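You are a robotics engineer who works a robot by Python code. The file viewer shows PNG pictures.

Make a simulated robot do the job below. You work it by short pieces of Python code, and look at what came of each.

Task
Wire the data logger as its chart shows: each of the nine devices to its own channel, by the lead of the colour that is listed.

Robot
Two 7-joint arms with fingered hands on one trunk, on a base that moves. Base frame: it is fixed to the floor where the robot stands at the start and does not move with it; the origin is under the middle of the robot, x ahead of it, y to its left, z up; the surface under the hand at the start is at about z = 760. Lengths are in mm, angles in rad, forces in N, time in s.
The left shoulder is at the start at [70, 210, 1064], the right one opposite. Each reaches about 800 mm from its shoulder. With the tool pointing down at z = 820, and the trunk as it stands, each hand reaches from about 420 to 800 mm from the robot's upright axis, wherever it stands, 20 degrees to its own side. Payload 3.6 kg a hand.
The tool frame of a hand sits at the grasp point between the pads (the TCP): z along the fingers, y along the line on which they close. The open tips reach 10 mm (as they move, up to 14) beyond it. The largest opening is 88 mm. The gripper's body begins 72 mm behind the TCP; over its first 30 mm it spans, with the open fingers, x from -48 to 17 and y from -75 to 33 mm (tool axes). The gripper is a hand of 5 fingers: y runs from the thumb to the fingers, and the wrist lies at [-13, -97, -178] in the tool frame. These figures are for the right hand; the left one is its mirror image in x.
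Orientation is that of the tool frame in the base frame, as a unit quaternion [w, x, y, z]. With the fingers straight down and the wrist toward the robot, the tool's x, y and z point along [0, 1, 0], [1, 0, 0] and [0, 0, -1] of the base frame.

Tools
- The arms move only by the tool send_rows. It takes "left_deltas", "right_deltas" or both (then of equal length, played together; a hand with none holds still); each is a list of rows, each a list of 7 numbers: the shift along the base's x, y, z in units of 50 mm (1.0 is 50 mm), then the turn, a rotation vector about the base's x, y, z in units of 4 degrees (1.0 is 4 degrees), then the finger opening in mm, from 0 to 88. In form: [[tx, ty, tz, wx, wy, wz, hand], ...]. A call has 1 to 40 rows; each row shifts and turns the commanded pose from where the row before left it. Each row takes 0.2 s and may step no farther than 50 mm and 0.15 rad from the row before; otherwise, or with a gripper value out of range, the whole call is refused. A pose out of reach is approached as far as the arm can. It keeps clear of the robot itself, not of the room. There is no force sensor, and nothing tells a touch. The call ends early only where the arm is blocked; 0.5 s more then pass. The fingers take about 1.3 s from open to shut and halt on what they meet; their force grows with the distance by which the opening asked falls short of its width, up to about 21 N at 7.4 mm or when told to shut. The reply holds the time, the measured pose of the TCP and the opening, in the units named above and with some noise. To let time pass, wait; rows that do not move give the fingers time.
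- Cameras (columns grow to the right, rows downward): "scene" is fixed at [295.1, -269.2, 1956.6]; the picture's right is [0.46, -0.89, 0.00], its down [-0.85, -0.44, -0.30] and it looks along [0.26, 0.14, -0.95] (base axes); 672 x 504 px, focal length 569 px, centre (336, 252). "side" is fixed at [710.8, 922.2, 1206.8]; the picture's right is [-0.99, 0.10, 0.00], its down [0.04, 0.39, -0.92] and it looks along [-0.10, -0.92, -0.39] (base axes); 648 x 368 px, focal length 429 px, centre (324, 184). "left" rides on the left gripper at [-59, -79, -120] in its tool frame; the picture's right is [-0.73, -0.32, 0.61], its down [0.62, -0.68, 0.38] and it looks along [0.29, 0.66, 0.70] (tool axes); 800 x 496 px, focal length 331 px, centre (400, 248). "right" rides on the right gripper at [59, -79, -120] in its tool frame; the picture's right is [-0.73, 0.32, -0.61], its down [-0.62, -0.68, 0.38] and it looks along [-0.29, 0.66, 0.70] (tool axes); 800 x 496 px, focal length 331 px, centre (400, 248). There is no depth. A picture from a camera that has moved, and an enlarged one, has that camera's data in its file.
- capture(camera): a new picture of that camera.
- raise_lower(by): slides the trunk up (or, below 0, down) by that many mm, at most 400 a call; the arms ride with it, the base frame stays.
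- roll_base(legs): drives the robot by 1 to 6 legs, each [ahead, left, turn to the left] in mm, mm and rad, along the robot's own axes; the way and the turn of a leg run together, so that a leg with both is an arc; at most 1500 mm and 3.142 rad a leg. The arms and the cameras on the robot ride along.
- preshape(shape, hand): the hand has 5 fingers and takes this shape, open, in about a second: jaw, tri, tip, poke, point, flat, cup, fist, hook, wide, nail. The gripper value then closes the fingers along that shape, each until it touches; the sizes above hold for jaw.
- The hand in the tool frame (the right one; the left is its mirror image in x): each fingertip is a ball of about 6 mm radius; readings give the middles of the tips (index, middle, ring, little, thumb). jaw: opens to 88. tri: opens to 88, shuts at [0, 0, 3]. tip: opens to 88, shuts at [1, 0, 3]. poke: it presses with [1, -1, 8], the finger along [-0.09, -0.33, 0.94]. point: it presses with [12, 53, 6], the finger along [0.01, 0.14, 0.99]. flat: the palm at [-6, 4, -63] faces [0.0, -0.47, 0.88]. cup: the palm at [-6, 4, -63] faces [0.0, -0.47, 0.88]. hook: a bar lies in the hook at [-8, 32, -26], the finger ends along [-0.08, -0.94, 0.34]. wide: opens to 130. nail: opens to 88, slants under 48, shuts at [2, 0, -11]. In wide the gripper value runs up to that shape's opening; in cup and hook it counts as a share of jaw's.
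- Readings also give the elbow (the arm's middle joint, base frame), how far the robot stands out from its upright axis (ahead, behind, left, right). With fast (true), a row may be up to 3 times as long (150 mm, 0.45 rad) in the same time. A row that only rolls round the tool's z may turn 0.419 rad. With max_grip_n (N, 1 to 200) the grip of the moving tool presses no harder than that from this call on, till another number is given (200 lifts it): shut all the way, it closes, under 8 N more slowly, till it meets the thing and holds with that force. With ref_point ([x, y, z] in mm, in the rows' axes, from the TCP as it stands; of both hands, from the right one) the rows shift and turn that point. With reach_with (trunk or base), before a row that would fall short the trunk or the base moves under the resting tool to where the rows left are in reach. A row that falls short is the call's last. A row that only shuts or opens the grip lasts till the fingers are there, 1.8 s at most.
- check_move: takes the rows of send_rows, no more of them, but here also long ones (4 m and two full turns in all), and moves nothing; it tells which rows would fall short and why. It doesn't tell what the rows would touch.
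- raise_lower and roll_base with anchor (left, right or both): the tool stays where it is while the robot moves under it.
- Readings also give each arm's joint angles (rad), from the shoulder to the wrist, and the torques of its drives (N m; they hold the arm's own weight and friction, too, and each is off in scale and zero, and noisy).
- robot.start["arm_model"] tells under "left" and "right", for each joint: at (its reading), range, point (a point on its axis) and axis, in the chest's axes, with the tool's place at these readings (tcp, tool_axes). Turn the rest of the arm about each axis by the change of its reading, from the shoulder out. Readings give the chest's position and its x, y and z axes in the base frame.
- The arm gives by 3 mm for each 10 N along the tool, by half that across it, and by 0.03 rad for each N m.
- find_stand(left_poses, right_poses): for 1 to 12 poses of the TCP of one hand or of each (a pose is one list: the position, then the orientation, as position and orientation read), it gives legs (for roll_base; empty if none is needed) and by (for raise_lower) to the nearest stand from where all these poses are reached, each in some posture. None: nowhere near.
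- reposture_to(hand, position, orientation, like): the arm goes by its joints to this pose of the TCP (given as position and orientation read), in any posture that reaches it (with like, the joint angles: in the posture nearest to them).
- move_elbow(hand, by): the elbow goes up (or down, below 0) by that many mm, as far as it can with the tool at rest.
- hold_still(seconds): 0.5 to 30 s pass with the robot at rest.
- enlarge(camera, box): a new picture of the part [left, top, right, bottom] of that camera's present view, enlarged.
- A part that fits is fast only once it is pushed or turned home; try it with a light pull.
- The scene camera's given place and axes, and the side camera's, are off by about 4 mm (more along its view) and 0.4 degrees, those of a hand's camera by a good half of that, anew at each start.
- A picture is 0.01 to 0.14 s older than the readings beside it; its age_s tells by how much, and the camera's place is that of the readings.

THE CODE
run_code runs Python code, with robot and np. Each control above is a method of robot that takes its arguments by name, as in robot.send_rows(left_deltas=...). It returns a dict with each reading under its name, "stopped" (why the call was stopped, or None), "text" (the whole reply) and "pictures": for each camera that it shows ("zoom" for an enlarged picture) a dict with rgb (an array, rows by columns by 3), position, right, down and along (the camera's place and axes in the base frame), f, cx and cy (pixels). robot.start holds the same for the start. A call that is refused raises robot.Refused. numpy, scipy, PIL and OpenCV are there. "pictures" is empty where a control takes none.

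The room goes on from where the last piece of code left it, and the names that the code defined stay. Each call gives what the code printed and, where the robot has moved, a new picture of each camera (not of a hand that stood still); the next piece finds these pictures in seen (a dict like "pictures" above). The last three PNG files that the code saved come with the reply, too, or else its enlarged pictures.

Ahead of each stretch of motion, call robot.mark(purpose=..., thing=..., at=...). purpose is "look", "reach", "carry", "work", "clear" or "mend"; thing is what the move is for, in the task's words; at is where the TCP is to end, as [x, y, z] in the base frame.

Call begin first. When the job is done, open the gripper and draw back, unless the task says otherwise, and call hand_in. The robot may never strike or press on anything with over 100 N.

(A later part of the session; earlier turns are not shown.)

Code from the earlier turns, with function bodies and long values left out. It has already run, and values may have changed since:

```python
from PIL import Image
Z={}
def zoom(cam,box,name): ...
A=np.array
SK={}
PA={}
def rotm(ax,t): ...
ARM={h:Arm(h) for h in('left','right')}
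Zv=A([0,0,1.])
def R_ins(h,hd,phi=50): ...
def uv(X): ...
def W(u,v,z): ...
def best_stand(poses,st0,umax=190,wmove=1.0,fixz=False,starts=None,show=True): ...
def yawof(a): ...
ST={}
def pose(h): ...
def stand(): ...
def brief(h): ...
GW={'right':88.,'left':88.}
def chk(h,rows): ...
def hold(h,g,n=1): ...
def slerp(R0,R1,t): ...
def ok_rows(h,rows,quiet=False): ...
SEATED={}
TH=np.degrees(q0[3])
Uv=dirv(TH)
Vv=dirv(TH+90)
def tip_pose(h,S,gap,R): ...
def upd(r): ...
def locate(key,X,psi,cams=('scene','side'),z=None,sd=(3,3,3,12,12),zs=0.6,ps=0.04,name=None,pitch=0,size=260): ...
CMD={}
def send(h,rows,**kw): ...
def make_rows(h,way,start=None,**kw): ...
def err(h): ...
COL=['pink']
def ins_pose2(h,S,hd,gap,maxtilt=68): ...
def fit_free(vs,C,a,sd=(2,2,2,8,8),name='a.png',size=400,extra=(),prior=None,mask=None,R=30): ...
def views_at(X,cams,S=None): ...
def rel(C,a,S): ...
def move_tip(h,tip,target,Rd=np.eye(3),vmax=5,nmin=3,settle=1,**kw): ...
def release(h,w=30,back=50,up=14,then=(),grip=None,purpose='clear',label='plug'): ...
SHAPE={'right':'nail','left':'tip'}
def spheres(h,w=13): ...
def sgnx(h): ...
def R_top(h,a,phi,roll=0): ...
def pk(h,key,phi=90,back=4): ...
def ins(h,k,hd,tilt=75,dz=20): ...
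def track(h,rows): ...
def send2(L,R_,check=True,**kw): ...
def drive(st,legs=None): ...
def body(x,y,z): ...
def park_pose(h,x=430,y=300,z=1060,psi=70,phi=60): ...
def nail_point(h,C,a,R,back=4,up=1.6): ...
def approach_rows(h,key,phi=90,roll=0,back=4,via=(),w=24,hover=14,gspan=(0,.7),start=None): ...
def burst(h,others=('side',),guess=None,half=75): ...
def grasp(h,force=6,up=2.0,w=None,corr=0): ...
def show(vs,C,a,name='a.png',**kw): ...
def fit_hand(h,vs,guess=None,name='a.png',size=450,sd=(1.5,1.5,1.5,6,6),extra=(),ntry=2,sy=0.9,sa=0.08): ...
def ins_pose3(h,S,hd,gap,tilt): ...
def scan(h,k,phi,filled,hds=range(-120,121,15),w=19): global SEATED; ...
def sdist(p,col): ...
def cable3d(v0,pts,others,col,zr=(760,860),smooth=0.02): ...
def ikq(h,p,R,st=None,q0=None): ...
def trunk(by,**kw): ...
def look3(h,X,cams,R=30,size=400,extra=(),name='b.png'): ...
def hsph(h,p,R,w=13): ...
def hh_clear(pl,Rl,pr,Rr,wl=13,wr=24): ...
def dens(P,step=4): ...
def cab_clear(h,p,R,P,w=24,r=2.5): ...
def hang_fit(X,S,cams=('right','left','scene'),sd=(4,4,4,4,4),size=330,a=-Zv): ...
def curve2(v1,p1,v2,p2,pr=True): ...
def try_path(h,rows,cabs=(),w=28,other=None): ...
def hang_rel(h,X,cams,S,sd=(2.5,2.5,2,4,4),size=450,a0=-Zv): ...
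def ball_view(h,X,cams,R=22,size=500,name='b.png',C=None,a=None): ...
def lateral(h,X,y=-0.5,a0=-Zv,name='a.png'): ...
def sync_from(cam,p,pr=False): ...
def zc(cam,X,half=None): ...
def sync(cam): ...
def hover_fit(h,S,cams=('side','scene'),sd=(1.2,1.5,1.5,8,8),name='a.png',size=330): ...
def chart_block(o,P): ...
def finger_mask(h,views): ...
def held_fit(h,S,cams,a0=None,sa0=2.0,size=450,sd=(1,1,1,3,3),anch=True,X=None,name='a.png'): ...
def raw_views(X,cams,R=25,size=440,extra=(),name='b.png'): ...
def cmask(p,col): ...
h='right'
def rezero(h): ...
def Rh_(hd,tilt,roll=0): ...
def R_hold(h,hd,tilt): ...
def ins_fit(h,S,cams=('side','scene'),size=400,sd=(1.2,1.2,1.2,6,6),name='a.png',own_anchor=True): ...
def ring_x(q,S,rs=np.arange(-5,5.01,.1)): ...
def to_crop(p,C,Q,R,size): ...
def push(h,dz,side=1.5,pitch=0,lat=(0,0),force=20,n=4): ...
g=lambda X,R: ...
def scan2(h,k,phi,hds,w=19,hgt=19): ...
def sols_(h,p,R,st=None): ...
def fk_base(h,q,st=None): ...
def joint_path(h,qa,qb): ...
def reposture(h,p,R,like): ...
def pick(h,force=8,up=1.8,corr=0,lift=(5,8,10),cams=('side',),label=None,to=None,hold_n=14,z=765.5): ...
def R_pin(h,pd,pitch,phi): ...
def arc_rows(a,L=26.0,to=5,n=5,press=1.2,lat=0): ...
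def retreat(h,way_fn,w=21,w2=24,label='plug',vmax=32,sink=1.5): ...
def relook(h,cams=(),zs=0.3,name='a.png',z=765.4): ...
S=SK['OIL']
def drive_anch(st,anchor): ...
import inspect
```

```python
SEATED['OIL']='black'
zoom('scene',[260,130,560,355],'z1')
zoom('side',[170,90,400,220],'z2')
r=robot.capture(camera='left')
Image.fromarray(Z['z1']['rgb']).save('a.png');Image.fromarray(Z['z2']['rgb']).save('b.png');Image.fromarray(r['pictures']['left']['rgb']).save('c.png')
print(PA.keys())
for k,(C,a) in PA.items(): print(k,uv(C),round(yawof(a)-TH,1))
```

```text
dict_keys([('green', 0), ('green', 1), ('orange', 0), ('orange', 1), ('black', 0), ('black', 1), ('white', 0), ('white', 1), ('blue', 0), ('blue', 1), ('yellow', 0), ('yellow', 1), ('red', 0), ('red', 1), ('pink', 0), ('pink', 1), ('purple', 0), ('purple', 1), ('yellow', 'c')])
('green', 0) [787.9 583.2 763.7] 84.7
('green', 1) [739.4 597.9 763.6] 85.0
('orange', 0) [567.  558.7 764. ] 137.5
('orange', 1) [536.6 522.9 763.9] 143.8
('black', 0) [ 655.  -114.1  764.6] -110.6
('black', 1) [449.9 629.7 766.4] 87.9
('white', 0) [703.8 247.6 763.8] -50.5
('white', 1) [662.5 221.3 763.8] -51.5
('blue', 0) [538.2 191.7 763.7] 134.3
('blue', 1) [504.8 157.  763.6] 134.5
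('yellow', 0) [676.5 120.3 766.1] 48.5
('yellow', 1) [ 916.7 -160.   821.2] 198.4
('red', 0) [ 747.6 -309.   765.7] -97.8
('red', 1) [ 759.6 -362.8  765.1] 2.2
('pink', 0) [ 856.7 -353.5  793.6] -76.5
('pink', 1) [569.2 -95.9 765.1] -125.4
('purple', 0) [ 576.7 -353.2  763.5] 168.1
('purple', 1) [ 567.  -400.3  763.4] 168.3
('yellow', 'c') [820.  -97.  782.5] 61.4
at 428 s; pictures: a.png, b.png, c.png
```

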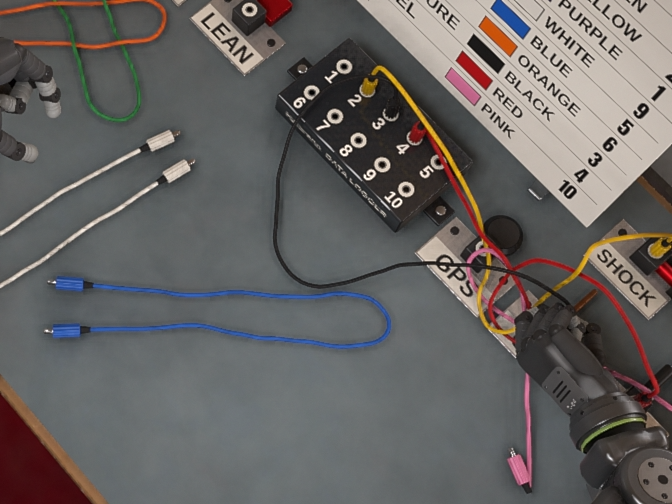

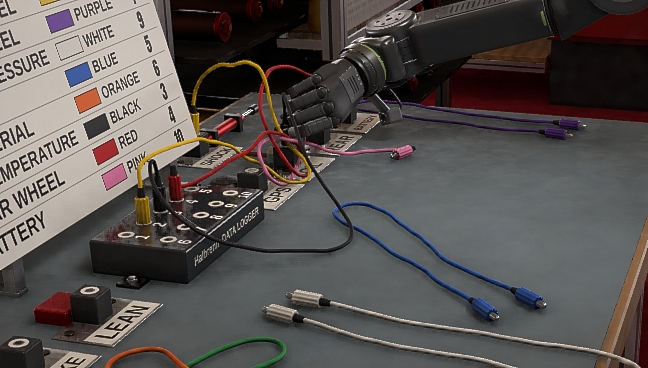

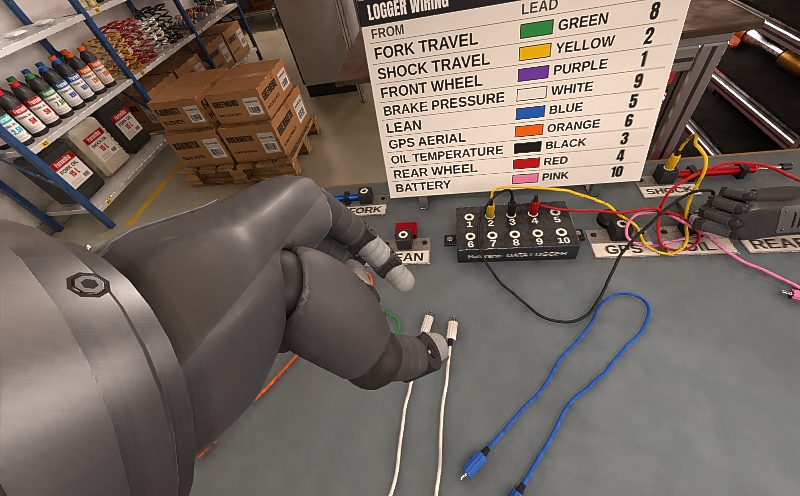

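```python
hds=list(range(-90,91,15))
print('hd      ',' '.join('%3d'%x for x in hds))
base=['2','3','4','SHOCK','REAR','OIL','BATTERY']
for k,fill in [('5',base),('1',base+['5']),('10',base+['5','1']),('10',base+['5','1','8','9']),('9',base+['5','1','10']),('9',base+['5','1','8']),('8',base+['5','1']),('8',base+['5','1','9','10']),('6',base+['5','1','8','9','10']),('LEAN',base+['5']),('LEAN',base+['5','1']),('GPS',base+['5','10'])]:
    for hh in('right','left'):
        print('%-5s%s '%(k,hh[0]),scan(hh,k,65,fill,hds),[x for x in fill if x not in base])
zoom('scene',[380,150,540,300],'z1');zoom('side',[215,100,325,190],'z2');zoom('left',[440,130,740,340],'z3')
for n_,z_ in zip('abc',('z1','z2','z3')): Image.fromarray(Z[z_]['rgb']).save(n_+'.png')
```

```text
hd       -90 -75 -60 -45 -30 -15   0  15  30  45  60  75  90
5    r   -1  -3  -4   0  -8  -7  -4   1   8  10  10 -18 -49 []
5    l  -50 -26  -8  -5  -7  -8  -7   0   8  10  10  10  10 []
1    r   10  10  10  10   8   0  -7  -8  -7  -5  -8 -26 -50 ['5']
1    l  -49 -18  10  10   8   1  -4  -7  -8   0  -4  -3  -1 ['5']
10   r   -1  -3   3  10  10  10  10  10  10  10  10   7 -23 ['5', '1']
10   l  -23  -8  -4  -1  10  10  10  10  10  10  10   9   2 ['5', '1']
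10   r   -1  -3  -4   0  -8  -7  -4   1   8  10  10   7 -23 ['5', '1', '8', '9']
10   l  -23  -8  -8  -5  -7  -8  -7   0   8  10  10   9   2 ['5', '1', '8', '9']
9    r   -1  -3   3  10   8   0  -7  -8  -7  -2   5   0 -23 ['5', '1', '10']
9    l  -23  -1   7  10   8   1  -4  -7  -8   0   2  -3  -1 ['5', '1', '10']
9    r   -1  -3   2   0  -8  -7  -4   1   8  10   7   0 -23 ['5', '1', '8']
9    l  -23  -1   5  -2  -7  -8  -7   0   8  10   3  -3  -1 ['5', '1', '8']
8    r   -1  -3   3  10  10  10  10  10  10  10   2   0 -23 ['5', '1']
8    l  -23   0   3  10  10  10  10  10  10  10   3  -3  -1 ['5', '1']
8    r   -1  -3   3  10   8   0  -7  -8  -7  -5  -8  -4 -23 ['5', '1', '9', '10']
8    l  -23   0   3  10   8   1  -4  -7  -8   0  -4  -3  -1 ['5', '1', '9', '10']
6    r    2   9  10  10  10  10  10  10   2  -5  -8  -9 -23 ['5', '1', '8', '9', '10']
6    l  -23   7  10  10  10  10  10  10   8   4  -4  -3  -1 ['5', '1', '8', '9', '10']
LEAN r   10  10  10  10  10  10  10  10  10 -10 -10 -10 -41 ['5']
LEAN l   10  10  10  10  10  10  10  10  10  10  10  10  10 ['5']
LEAN r   10  10  10  10  10  10  10  10  10 -10 -10 -10 -41 ['5', '1']
LEAN l   10  10  10  10  10  10  10  10  10  10  10  10  10 ['5', '1']
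GPS  r    0   4  10  10  10  10  10  10  10   4  -2   4  10 ['5', '10']
GPS  l  -41 -10 -10 -10   6  10  10  10  10  10  10  10  10 ['5', '10']
at 428 s; pictures: a.png, b.png, c.png
```

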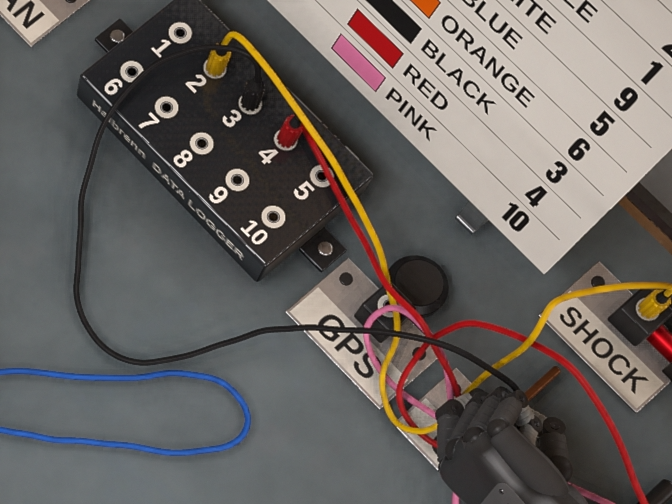

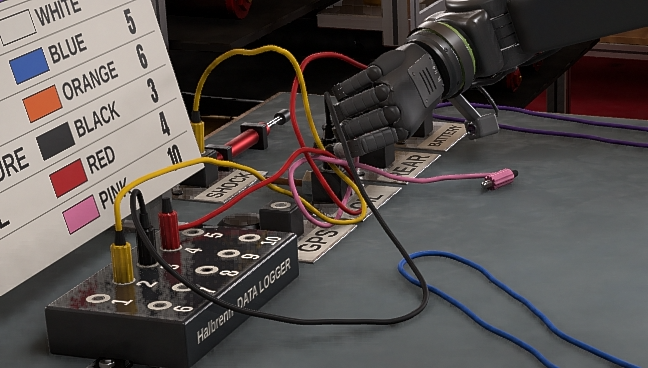

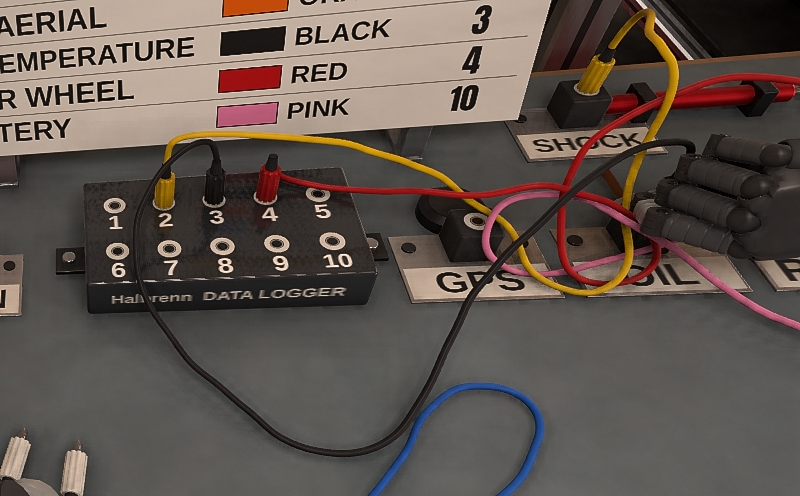

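```python
red_s=[(305,138),(318,162),(330,182),(345,210),(362,245),(380,280),(398,303),(420,325)]
red_l=[(275,172),(300,181),(340,187),(400,191),(450,194),(500,193),(540,187),(570,188)]
RED=curve2(Z['z1'],red_s,Z['z3'],red_l)
yel_s=[(235,35),(262,60),(290,100),(320,145),(350,190),(372,228),(386,270),(395,310),(393,350),(385,390),(395,420),(420,432)]
yel_l=[(168,150),(185,136),(230,134),(300,137),(350,145),(400,160),(445,182),(480,208),(510,240),(535,270),(565,288),(590,292),(622,272),(628,230)]
YEL=curve2(Z['z1'],yel_s,Z['z3'],yel_l)
blk_s=[(250,60),(225,45),(180,55),(140,78),(110,110),(92,160),(82,220),(77,290),(90,330),(140,360),(200,352),(270,330),(340,328),(420,337),(470,356),(520,388)]
blk_l=[(216,165),(210,143),(185,148),(160,175),(140,215),(137,255),(150,300),(185,355),(240,405),(290,442),(340,453),(390,440),(420,395),(450,330),(480,275),(520,237),(570,195),(620,160),(660,144),(692,148)]
BLK=curve2(Z['z1'],blk_s,Z['z3'],blk_l)
print(uv(SK['5']),uv(SK['4']),uv(SK['10']))
raw_views(SK['5']+Zv*12,['left','side','scene'],R=45,size=560,extra=[SK['5'],SK['5']+Zv*26]+list(RED))
```

```text
[[885, 72, 814], [883, 56, 808], [879, 41, 806], [872, 20, 809], [861, -4, 814], [851, -29, 821], [847, -48, 824], [846, -67, 827]] res [0.2 0.5 0.1 0.1 0.4 0.  0.2 0.1]
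[[889, 148, 841], [884, 121, 853], [878, 89, 856], [872, 56, 852], [870, 24, 841], [868, -2, 828], [861, -26, 814], [854, -48, 796], [841, -65, 780], [821, -80, 771], [813, -98, 768], [825, -114, 753]] res [2.6 0.5 0.3 0.3 0.4 0.1 0.5 0.6 0.1 0.2 0.4 2. ]
[[881, 128, 848], [883, 150, 832], [849, 159, 850], [826, 169, 830], [802, 168, 817], [776, 155, 796], [748, 132, 781], [715, 99, 775], [703, 73, 775], [714, 37, 774], [744, 14, 785], [777, -7, 815], [803, -37, 837], [830, -74, 852], [845, -102, 850], [858, -136, 841]] res [0.5 3.6 1.9 0.  0.  0.6 0.4 0.2 0.  0.1 0.1 0.2 0.4 2.7 0.1 0.1]
[887.5  45.8 793.4] [887.5  79.8 793.4] [843.4  45.9 793.4]
at 428 s; pictures: b.png
```

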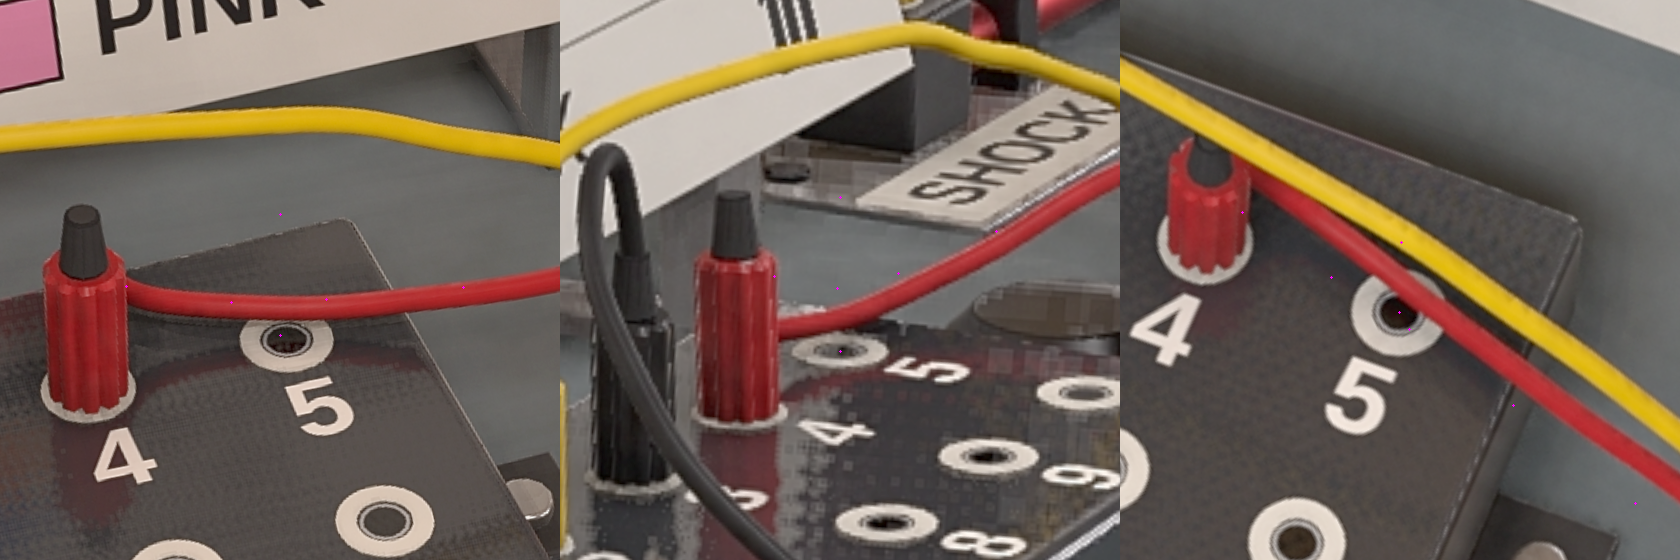

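```python
red_d=[(180,226),(195,223),(215,213),(240,197),(270,180),(290,162),(303,150)]
RED=curve2(Z['z1'],red_s[1:],Z['z2'],red_d)
RED2=curve2(Z['z3'],red_l[1:],Z['z2'],red_d)
yel_d=[(119,228),(117,200),(128,184),(160,170),(200,160),(240,168),(270,185),(300,203),(330,219),(355,220),(366,208)]
YEL=curve2(Z['z1'],yel_s,Z['z2'],yel_d)
YEL2=curve2(Z['z3'],yel_l[:-2],Z['z2'],yel_d)
blk_d=[(143,212),(140,193),(133,200),(137,225),(155,258),(190,288),(240,311),(300,321),(380,321),(415,313),(425,290),(410,265),(385,225),(360,180),(340,135),(332,100)]
BLK=curve2(Z['z1'],blk_s,Z['z2'],blk_d)
```

```text
[[888, 58, 796], [885, 43, 794], [878, 22, 796], [866, -3, 802], [856, -28, 807], [852, -47, 812], [851, -66, 816]] res [0.4 0.7 0.2 0.2 0.1 0.2 0.4]
[[893, 57, 800], [898, 28, 787], [891, -8, 787], [880, -34, 792], [880, -64, 790], [892, -95, 782], [880, -104, 791]] res [5.5 0.  0.5 0.4 0.3 0.4 0.4]
[[887, 147, 846], [886, 122, 849], [880, 91, 849], [875, 57, 845], [873, 24, 834], [870, -1, 824], [864, -26, 808], [856, -47, 791], [843, -64, 775], [824, -80, 762], [818, -98, 756], [826, -114, 750]] res [2.6 0.1 0.2 0.1 0.4 0.5 0.8 0.7 0.5 0.1 1.1 0.9]
[[884, 147, 843], [883, 137, 855], [895, 106, 844], [890, 64, 841], [882, 36, 839], [878, 5, 827], [870, -23, 812], [862, -46, 796], [850, -64, 778], [836, -78, 764], [825, -94, 757], [826, -111, 751]] res [0.1 3.1 0.2 0.2 0.2 0.2 0.1 0.3 0.1 0.6 0.6 0.2]
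[[885, 130, 840], [877, 146, 847], [858, 164, 828], [835, 174, 810], [810, 174, 795], [782, 159, 780], [752, 134, 769], [719, 102, 761], [708, 76, 757], [716, 38, 766], [744, 14, 786], [776, -8, 819], [802, -37, 841], [827, -75, 860], [844, -102, 853], [857, -136, 843]] res [2.  3.5 0.3 0.2 0.4 0.5 0.2 0.3 0.3 0.  0.3 0.3 0.4 3.7 9.  7.6]
at 428 s; pictures: none, as the robot has not moved
```

```python
Rb=R_ins(h,TH+20,45)
ok=retreat(h,lambda pm,R0,f:[(pm-f*22+Zv*4,R0),(pm-f*60+Zv*35,slerp(R0,Rb,.4)),(pm-f*105+Zv*105,Rb)],w=21,w2=24,label='black plug in OIL')
zoom('scene',[380,150,600,370],'z1');zoom('side',[215,100,325,190],'z2');zoom('left',[440,130,740,340],'z3')
for n_,z_ in zip('abc',('z1','z2','z3')): Image.fromarray(Z[z_]['rgb']).save(n_+'.png')
```

```text
9 {'OIL': (10.0, 17, 0), 'plugOIL': (5.8, 17, 0)}
right [ 649.6 -461.4  905.2] w 23.4 q [ 0.67  0.44 -0.39  1.52  1.25 -1.23 -1.73] elb [ 247. -552.  938.] tips [1.8, 17.7, -9.8] [2.4, -18.0, -11.9] t 431.4
at 431 s; pictures: scene, right, side, a.png, b.png, c.png
```

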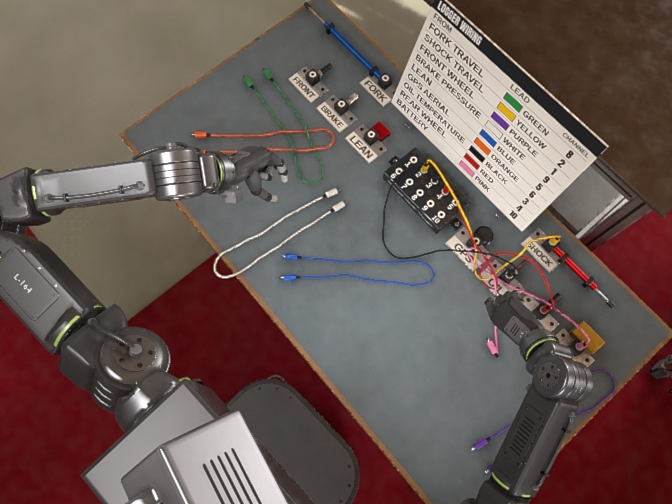

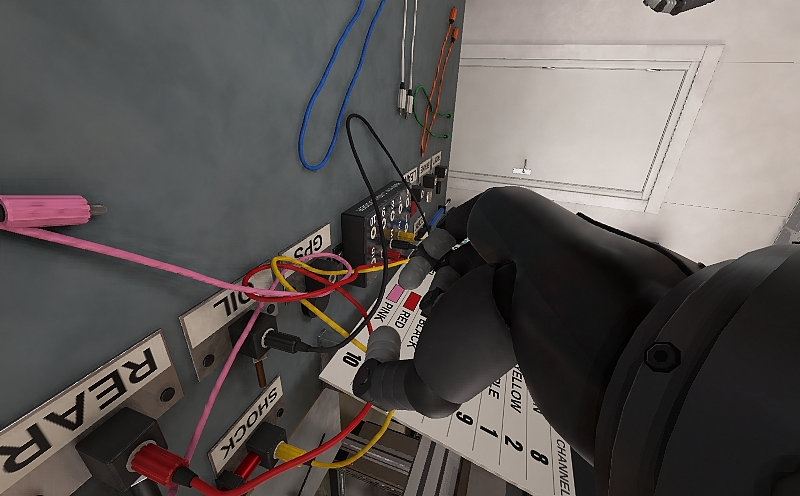

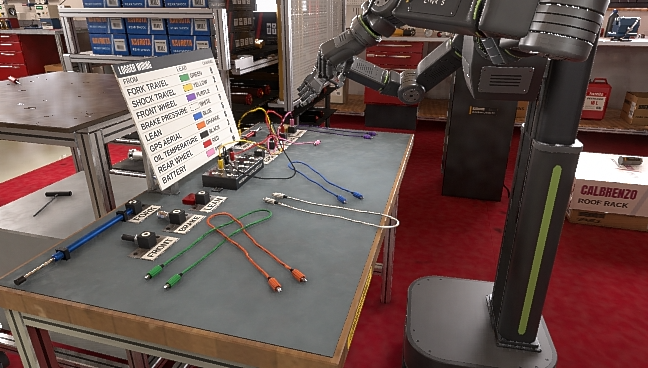

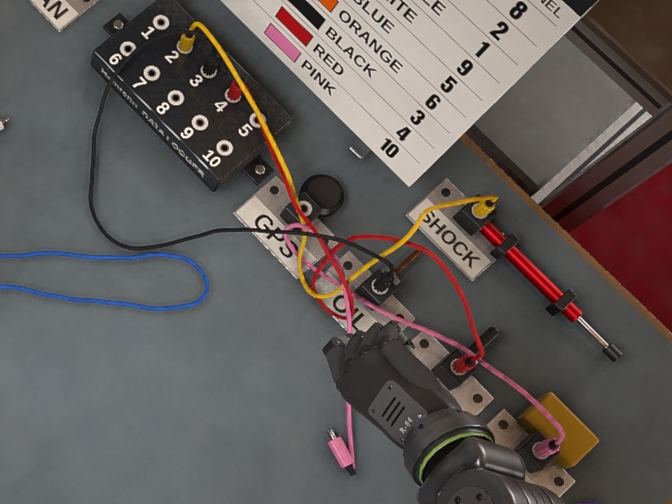

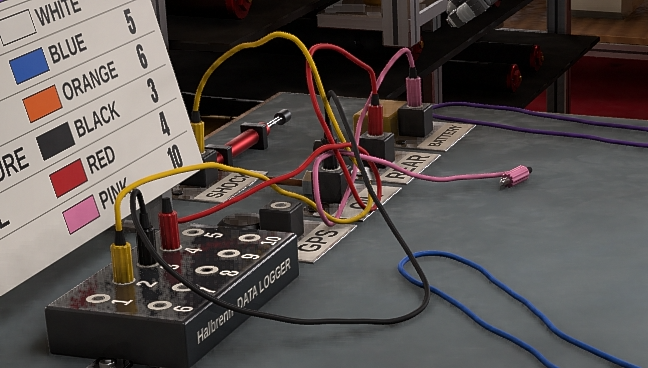

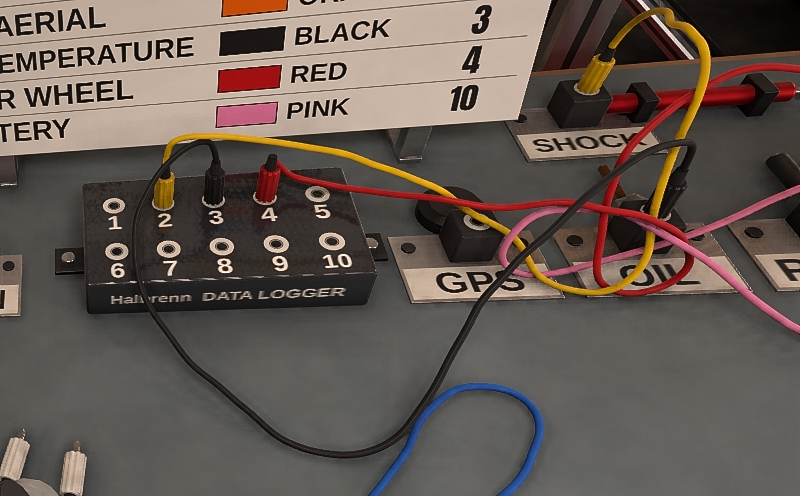

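```python
S5=SK['5']
vs=raw_views(S5+Zv*18,['left','side','scene','right'],R=50,size=480,extra=[S5,S5+Zv*9,S5+Zv*26])
```

```text
at 431 s; pictures: b.png
```

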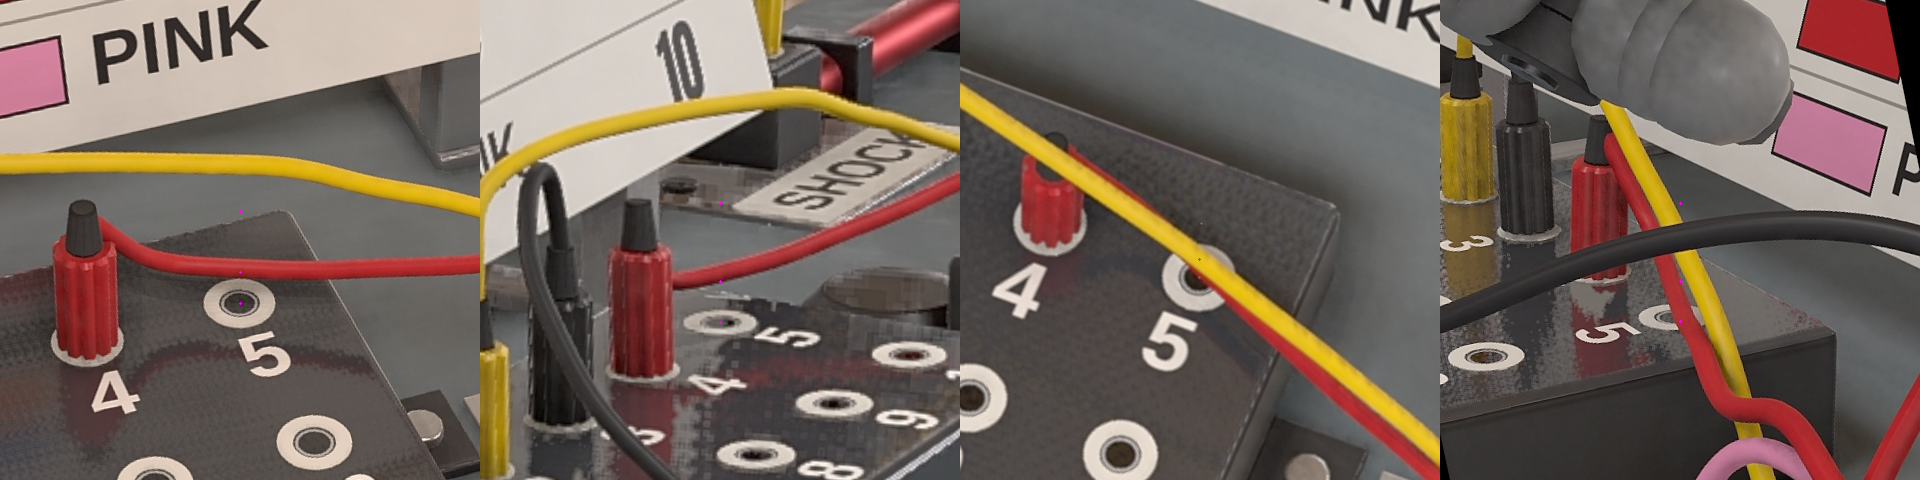

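```python
ims=[]
for i in (0,1):
    C,a=PA[('blue',i)];COL[0]='blue'
    ims.append(locate(('blue',i),C,yawof(a),cams=('scene','side','left') if i==0 else ('scene','side')))
Image.fromarray(ims[0]).save('a.png')
h='left';SHAPE['left']='nail'
st0=stand()
for hd in (30,38,45):
    print('hd',hd,scan2(h,'5',62,[hd]))
P1=pk(h,('blue',0),65,6);P2=ins(h,'5',38,62)
s=lambda u,v,hd,z=1150:A([*W(u,v,0)[:2],TH+hd,z])
best_stand([P1,P2],st0,starts=[s(100,100,-20),s(150,0,-10),s(50,200,-30)])
best_stand([P1],st0,starts=[s(100,100,-20),s(150,0,-10),s(50,200,-30)])
best_stand([P2],st0,starts=[s(190,-100,0),s(150,0,-10)])
print(ARM['left'].lim, ST['left_joint angles'] if 'left_joint angles' in ST else [k for k in ST])
```

```text
('blue', 0) uv [538.5 192.7 765.4] psi(table) 134.4 pitch 0.7 score 3.08 321 0.05
('blue', 1) uv [505.5 158.3 765.1] psi(table) 141.5 pitch 0.4 score 2.36 214 0.04
5 62 30:12/8
hd 30 None
5 62 38:12/11
hd 38 None
5 62 45:12/13
hd 45 None
stand [ 180.  -62.  -53. 1215.] uv [190.    9.6] rel -32 cost 0.99
   left [ 0.82  1.3  -1.73  1.71  2.02 -1.09 -1.61] margin 0.33 elbow z 1134
   left [ 0.22  0.55 -0.4   1.46 -0.54 -0.82  0.06] margin 0.59 elbow z 956
stand [ 161. -108.  -59. 1180.] uv [190.  -40.8] rel -37 cost 0.93
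   left [ 0.21  1.58 -1.2   1.81  2.1  -1.07 -1.77] margin 0.35 elbow z 1154
stand [ 102. -173.  -20. 1147.] uv [ 158.4 -122.8] rel 2 cost 0.01
   left [ 0.92  0.33 -1.15  1.01 -0.16 -0.56  0.01] margin 0.73 elbow z 973
[[-1.15192  2.96706]
 [-0.40143  2.56563]
 [-2.56563  2.56563]
 [ 0.03491  2.51327]
 [-2.86234  2.86234]
 [-1.41372  1.41372]
 [-3.00197  3.00197]] [0.995, 1.738, -0.792, 2.358, 1.391, -0.93, 1.309]
at 431 s; pictures: a.png
```

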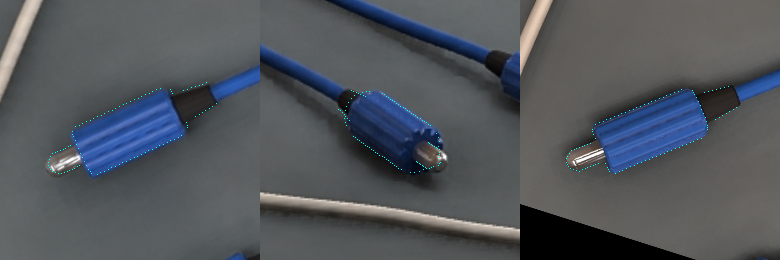

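```python
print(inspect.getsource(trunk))
key=('blue',0)
robot.mark(purpose='reach',thing='blue plug',at=P1[1].tolist())
drive(s(185,10,-32))
trunk(45)
r=upd(robot.preshape(shape='nail',hand='left'));SHAPE['left']='nail';GW['left']=ST['left_gripper_width'];brief('left');brief('right')
rezero('left')
print(uv(pose('left')[0]),uv(pose('right')[0]),GW)
rows=approach_rows('left',key,65,0,back=6,w=24)
print(ok_rows('left',rows))
```

```text
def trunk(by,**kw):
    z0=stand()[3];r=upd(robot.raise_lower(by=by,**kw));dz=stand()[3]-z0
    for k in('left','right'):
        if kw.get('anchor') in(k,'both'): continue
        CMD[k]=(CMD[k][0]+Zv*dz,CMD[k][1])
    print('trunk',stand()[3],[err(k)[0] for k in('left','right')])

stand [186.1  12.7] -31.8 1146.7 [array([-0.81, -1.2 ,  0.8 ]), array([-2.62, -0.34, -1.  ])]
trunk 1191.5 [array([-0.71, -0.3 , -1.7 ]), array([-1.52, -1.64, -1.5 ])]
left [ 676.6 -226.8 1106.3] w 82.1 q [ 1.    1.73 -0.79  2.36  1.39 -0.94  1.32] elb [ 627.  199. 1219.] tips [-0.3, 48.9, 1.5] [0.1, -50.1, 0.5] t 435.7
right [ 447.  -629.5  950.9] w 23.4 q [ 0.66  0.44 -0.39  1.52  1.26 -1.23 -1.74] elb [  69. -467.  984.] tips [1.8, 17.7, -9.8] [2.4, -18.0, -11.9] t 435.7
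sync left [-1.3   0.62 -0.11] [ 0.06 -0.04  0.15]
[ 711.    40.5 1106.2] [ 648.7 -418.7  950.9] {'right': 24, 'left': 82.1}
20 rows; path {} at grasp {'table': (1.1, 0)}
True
at 436 s; pictures: scene, right, left, side
```

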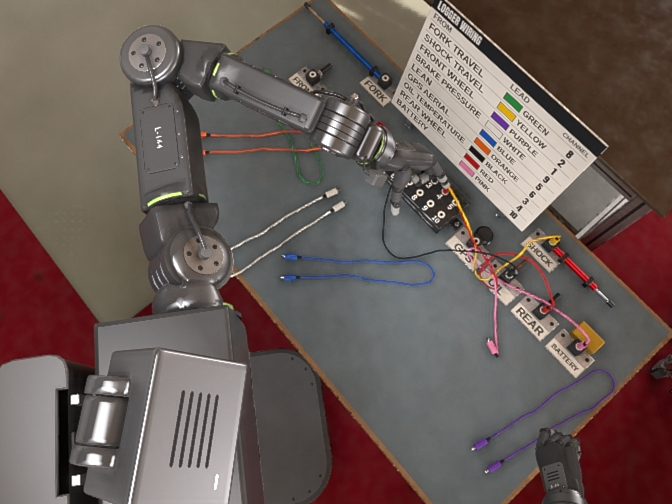

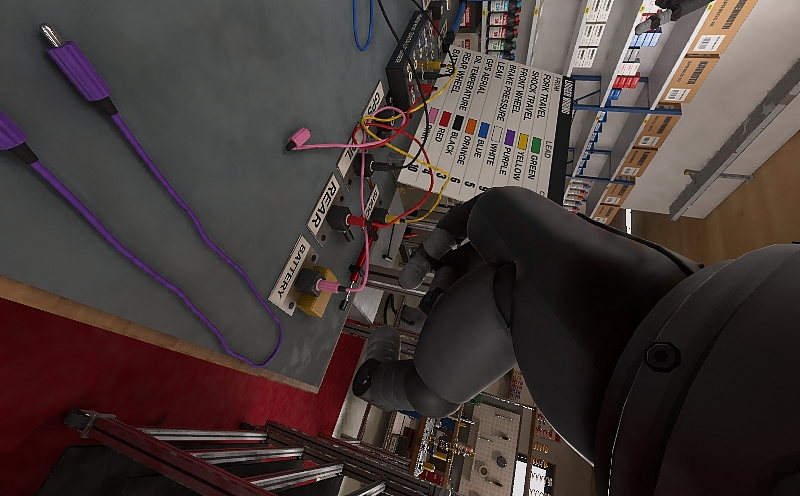

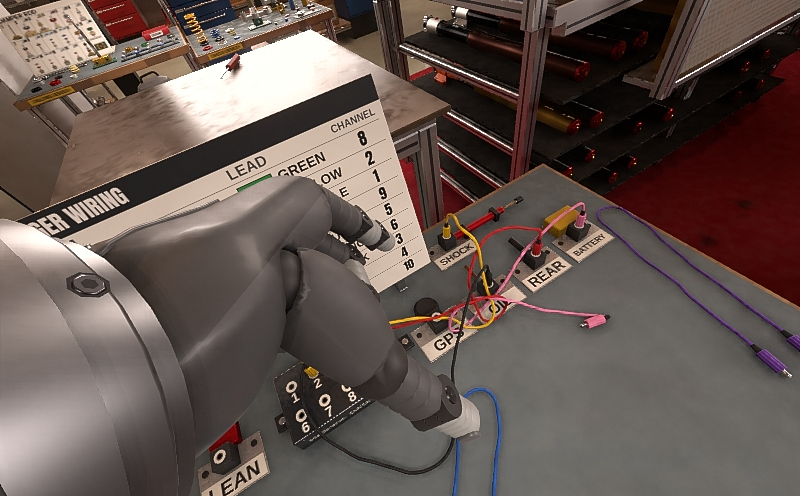

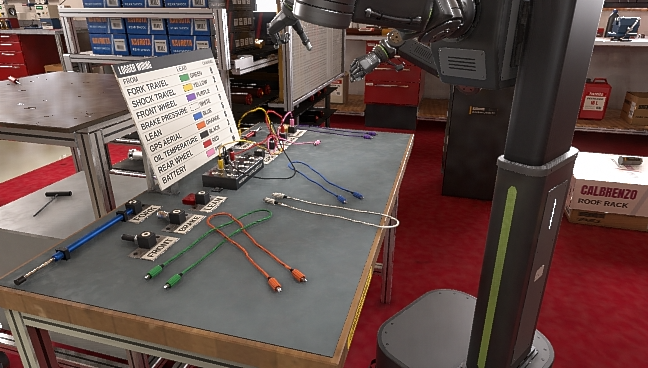

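```python
h='left'
send(h,rows+hold(h,24,1));GW[h]=24;brief(h);print(err(h))
relook(h,cams=('side',))
```

```text
left [571.9 -26.4 770.7] w 23.6 q [ 0.98  1.39 -1.84  1.84  2.02 -1.11 -1.56] elb [ 664.  134. 1137.] tips [-1.9, 18.0, -10.1] [-1.4, -18.1, -11.6] t 441.0
(array([-0.01, -2.96,  0.74]), array([-0.52,  0.12, -0.01]))
relook shift [-1.3  0.4  0. ] dpsi 0.7 score 2.13
at 441 s; pictures: scene, left, side, a.png
```

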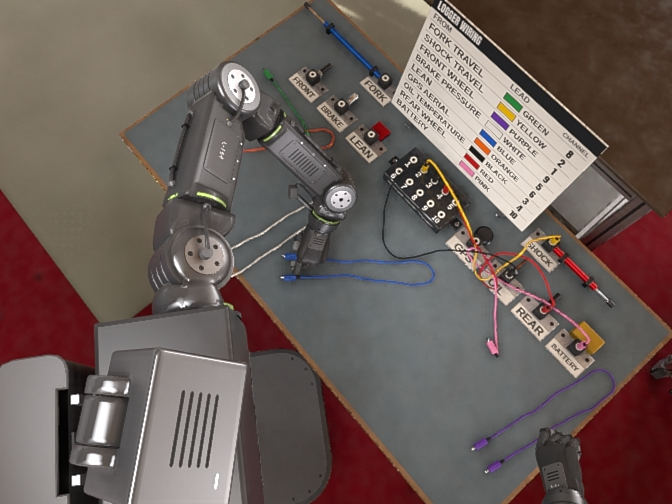

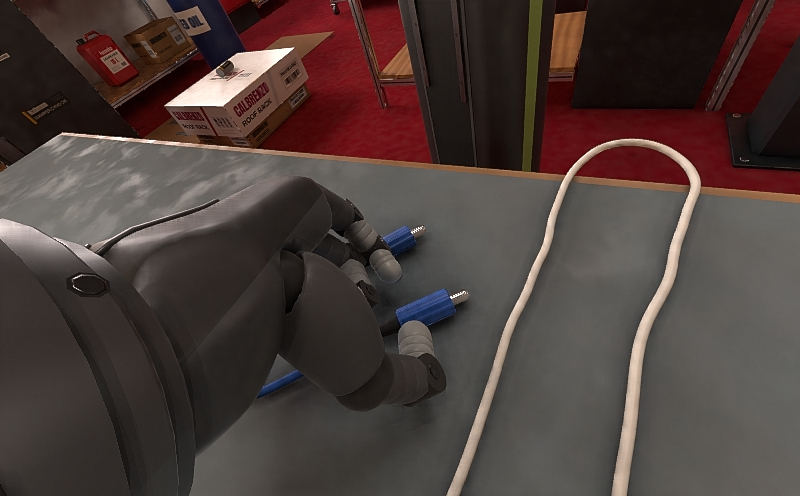

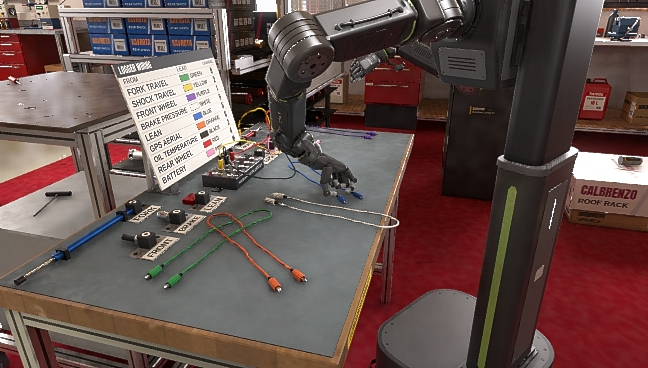

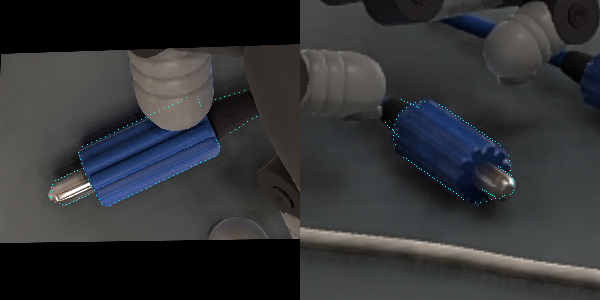

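```python
pick(h,label='blue plug to channel 5',to='5')
```

```text
sync left [0. 0. 0.] [ 0. -0.  0.]
closed err [-1.55  0.09 -0.29] z [766.1 767.2] dF [-0.2 -0.6  0.2]
left [569.4 -22.6 756. ] w 8.2 q [ 1.    1.36 -1.92  1.8   2.05 -1.05 -1.6 ] elb [ 666.  128. 1133.] tips [-3.0, 9.5, -9.7] [-2.3, -13.1, -11.4] t 444.1
c [-7.18 -2.5  -8.16] phi 65.0 ay -3.0 along 5.1 out 0.58 score 1.51
at 445 s; pictures: scene, left, side, a.png
```

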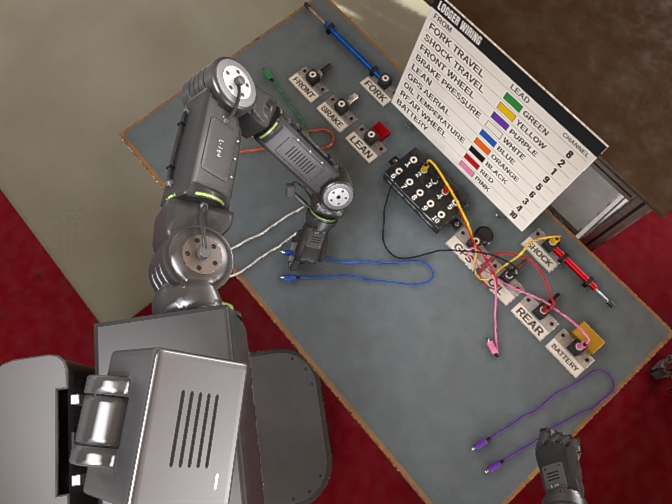

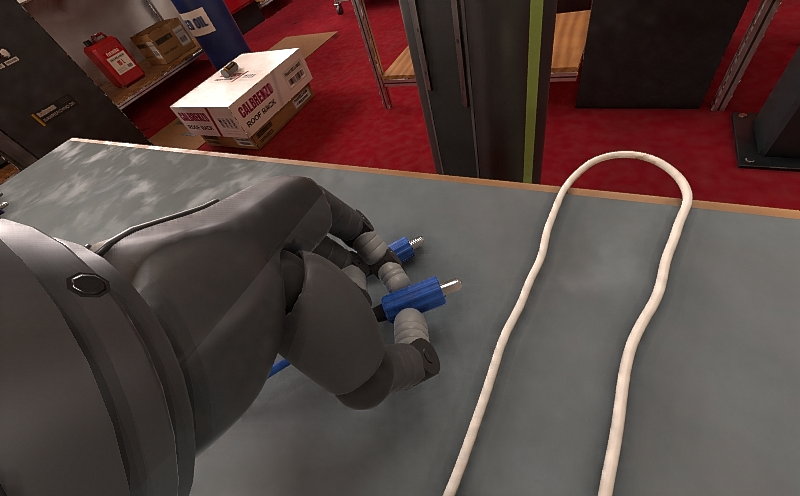

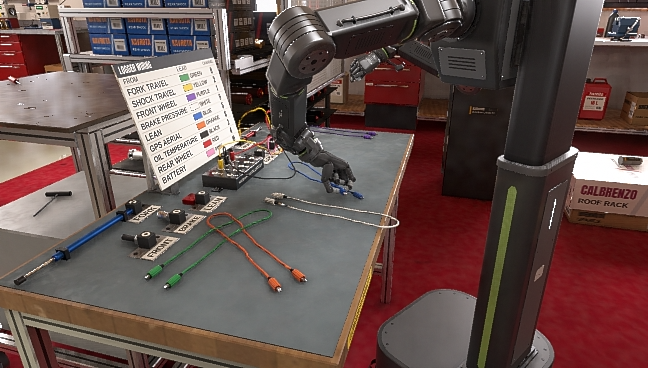

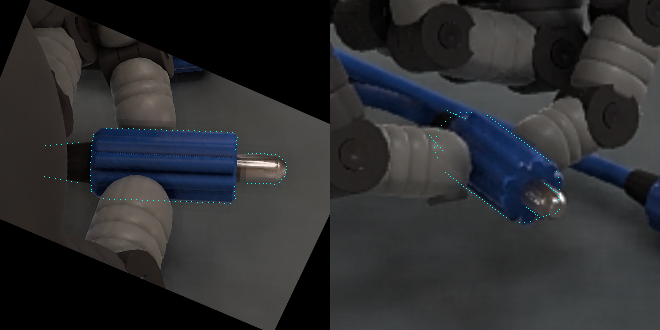

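```python
S=SK['5'];hd=38;COL[0]='blue';Ri=R_hold(h,hd,63)
p0,R0=CMD[h];Ry=rotm(Zv,np.radians(hd+46))@R0
pe=tip_pose(h,S-Uv*30-Vv*6,14,Ri)
way=[(W(565,195,860),slerp(R0,Ry,.35)),(W(640,180,905),slerp(slerp(R0,Ry,.9),Ri,.12)),(W(740,120,905),slerp(Ry,Ri,.7)),(pe-Uv*35+Zv*35,Ri),(pe,Ri)]
rows=make_rows(h,way,vmax=26)+hold(h,0,1)
print(len(rows),ok_rows(h,rows));try_path(h,rows,[BLK,YEL],w=13)
print(chk(h,rows)['text'][:600])
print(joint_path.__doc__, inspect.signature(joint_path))
```

```text
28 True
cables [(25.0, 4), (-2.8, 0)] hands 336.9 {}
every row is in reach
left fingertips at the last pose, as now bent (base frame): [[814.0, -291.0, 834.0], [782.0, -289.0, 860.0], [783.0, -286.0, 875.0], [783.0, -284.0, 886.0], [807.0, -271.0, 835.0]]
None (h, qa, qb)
at 445 s; pictures: scene, side
```

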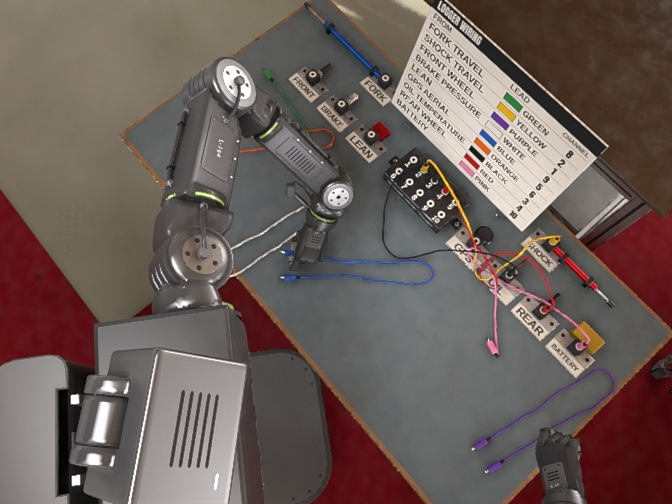

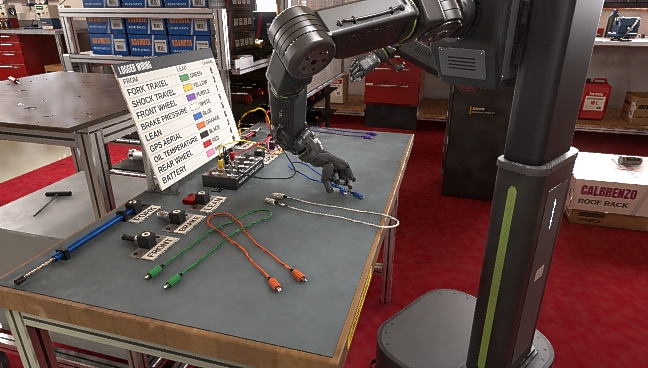

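```python
pe=tip_pose(h,S-Uv*38-Vv*5,11,Ri)
way=[(W(565,195,860),slerp(R0,Ry,.35)),(W(640,180,905),slerp(slerp(R0,Ry,.9),Ri,.12)),(W(735,120,900),slerp(Ry,Ri,.7)),(pe-Uv*30+Zv*28,Ri),(pe,Ri)]
rows=make_rows(h,way,vmax=26)+hold(h,0,1)
try_path(h,rows,[BLK,YEL],w=13)
if ok_rows(h,rows):
    send(h,rows);brief(h);print(err(h))
    held_fit(h,S,('side','scene'),sd=(1.5,1.5,1.5,8,8))
    raw_views(S+Zv*18,['left','side','scene'],R=60,size=520,extra=[S])
```

```text
cables [(19.9, 4), (1.8, 1)] hands 338.4 {}
left [ 816.3 -276.6  828.3] w 6.5 q [ 1.02  0.97 -1.76  1.72 -0.25 -1.27  0.83] elb [ 678.   17. 1080.] tips [-3.3, 8.0, -10.3] [-4.2, -11.7, -10.8] t 451.7
(array([ 0.74,  0.18, -0.85]), array([-0.03, -0.2 , -0.15]))
  ring side [-0.1 -0.  -0. ] 0.76;  ring scene [-0.1  0.4  0. ] 0.32;
c [-7.2  -1.41 -6.98] phi 73.6 ay 0.8 along 4.32 out 2.45 score 1.62
tip-socket [-40.86  -7.36   9.64] tilt [-6.4 -8.6]
at 452 s; pictures: scene, left, side, a.png, b.png
```

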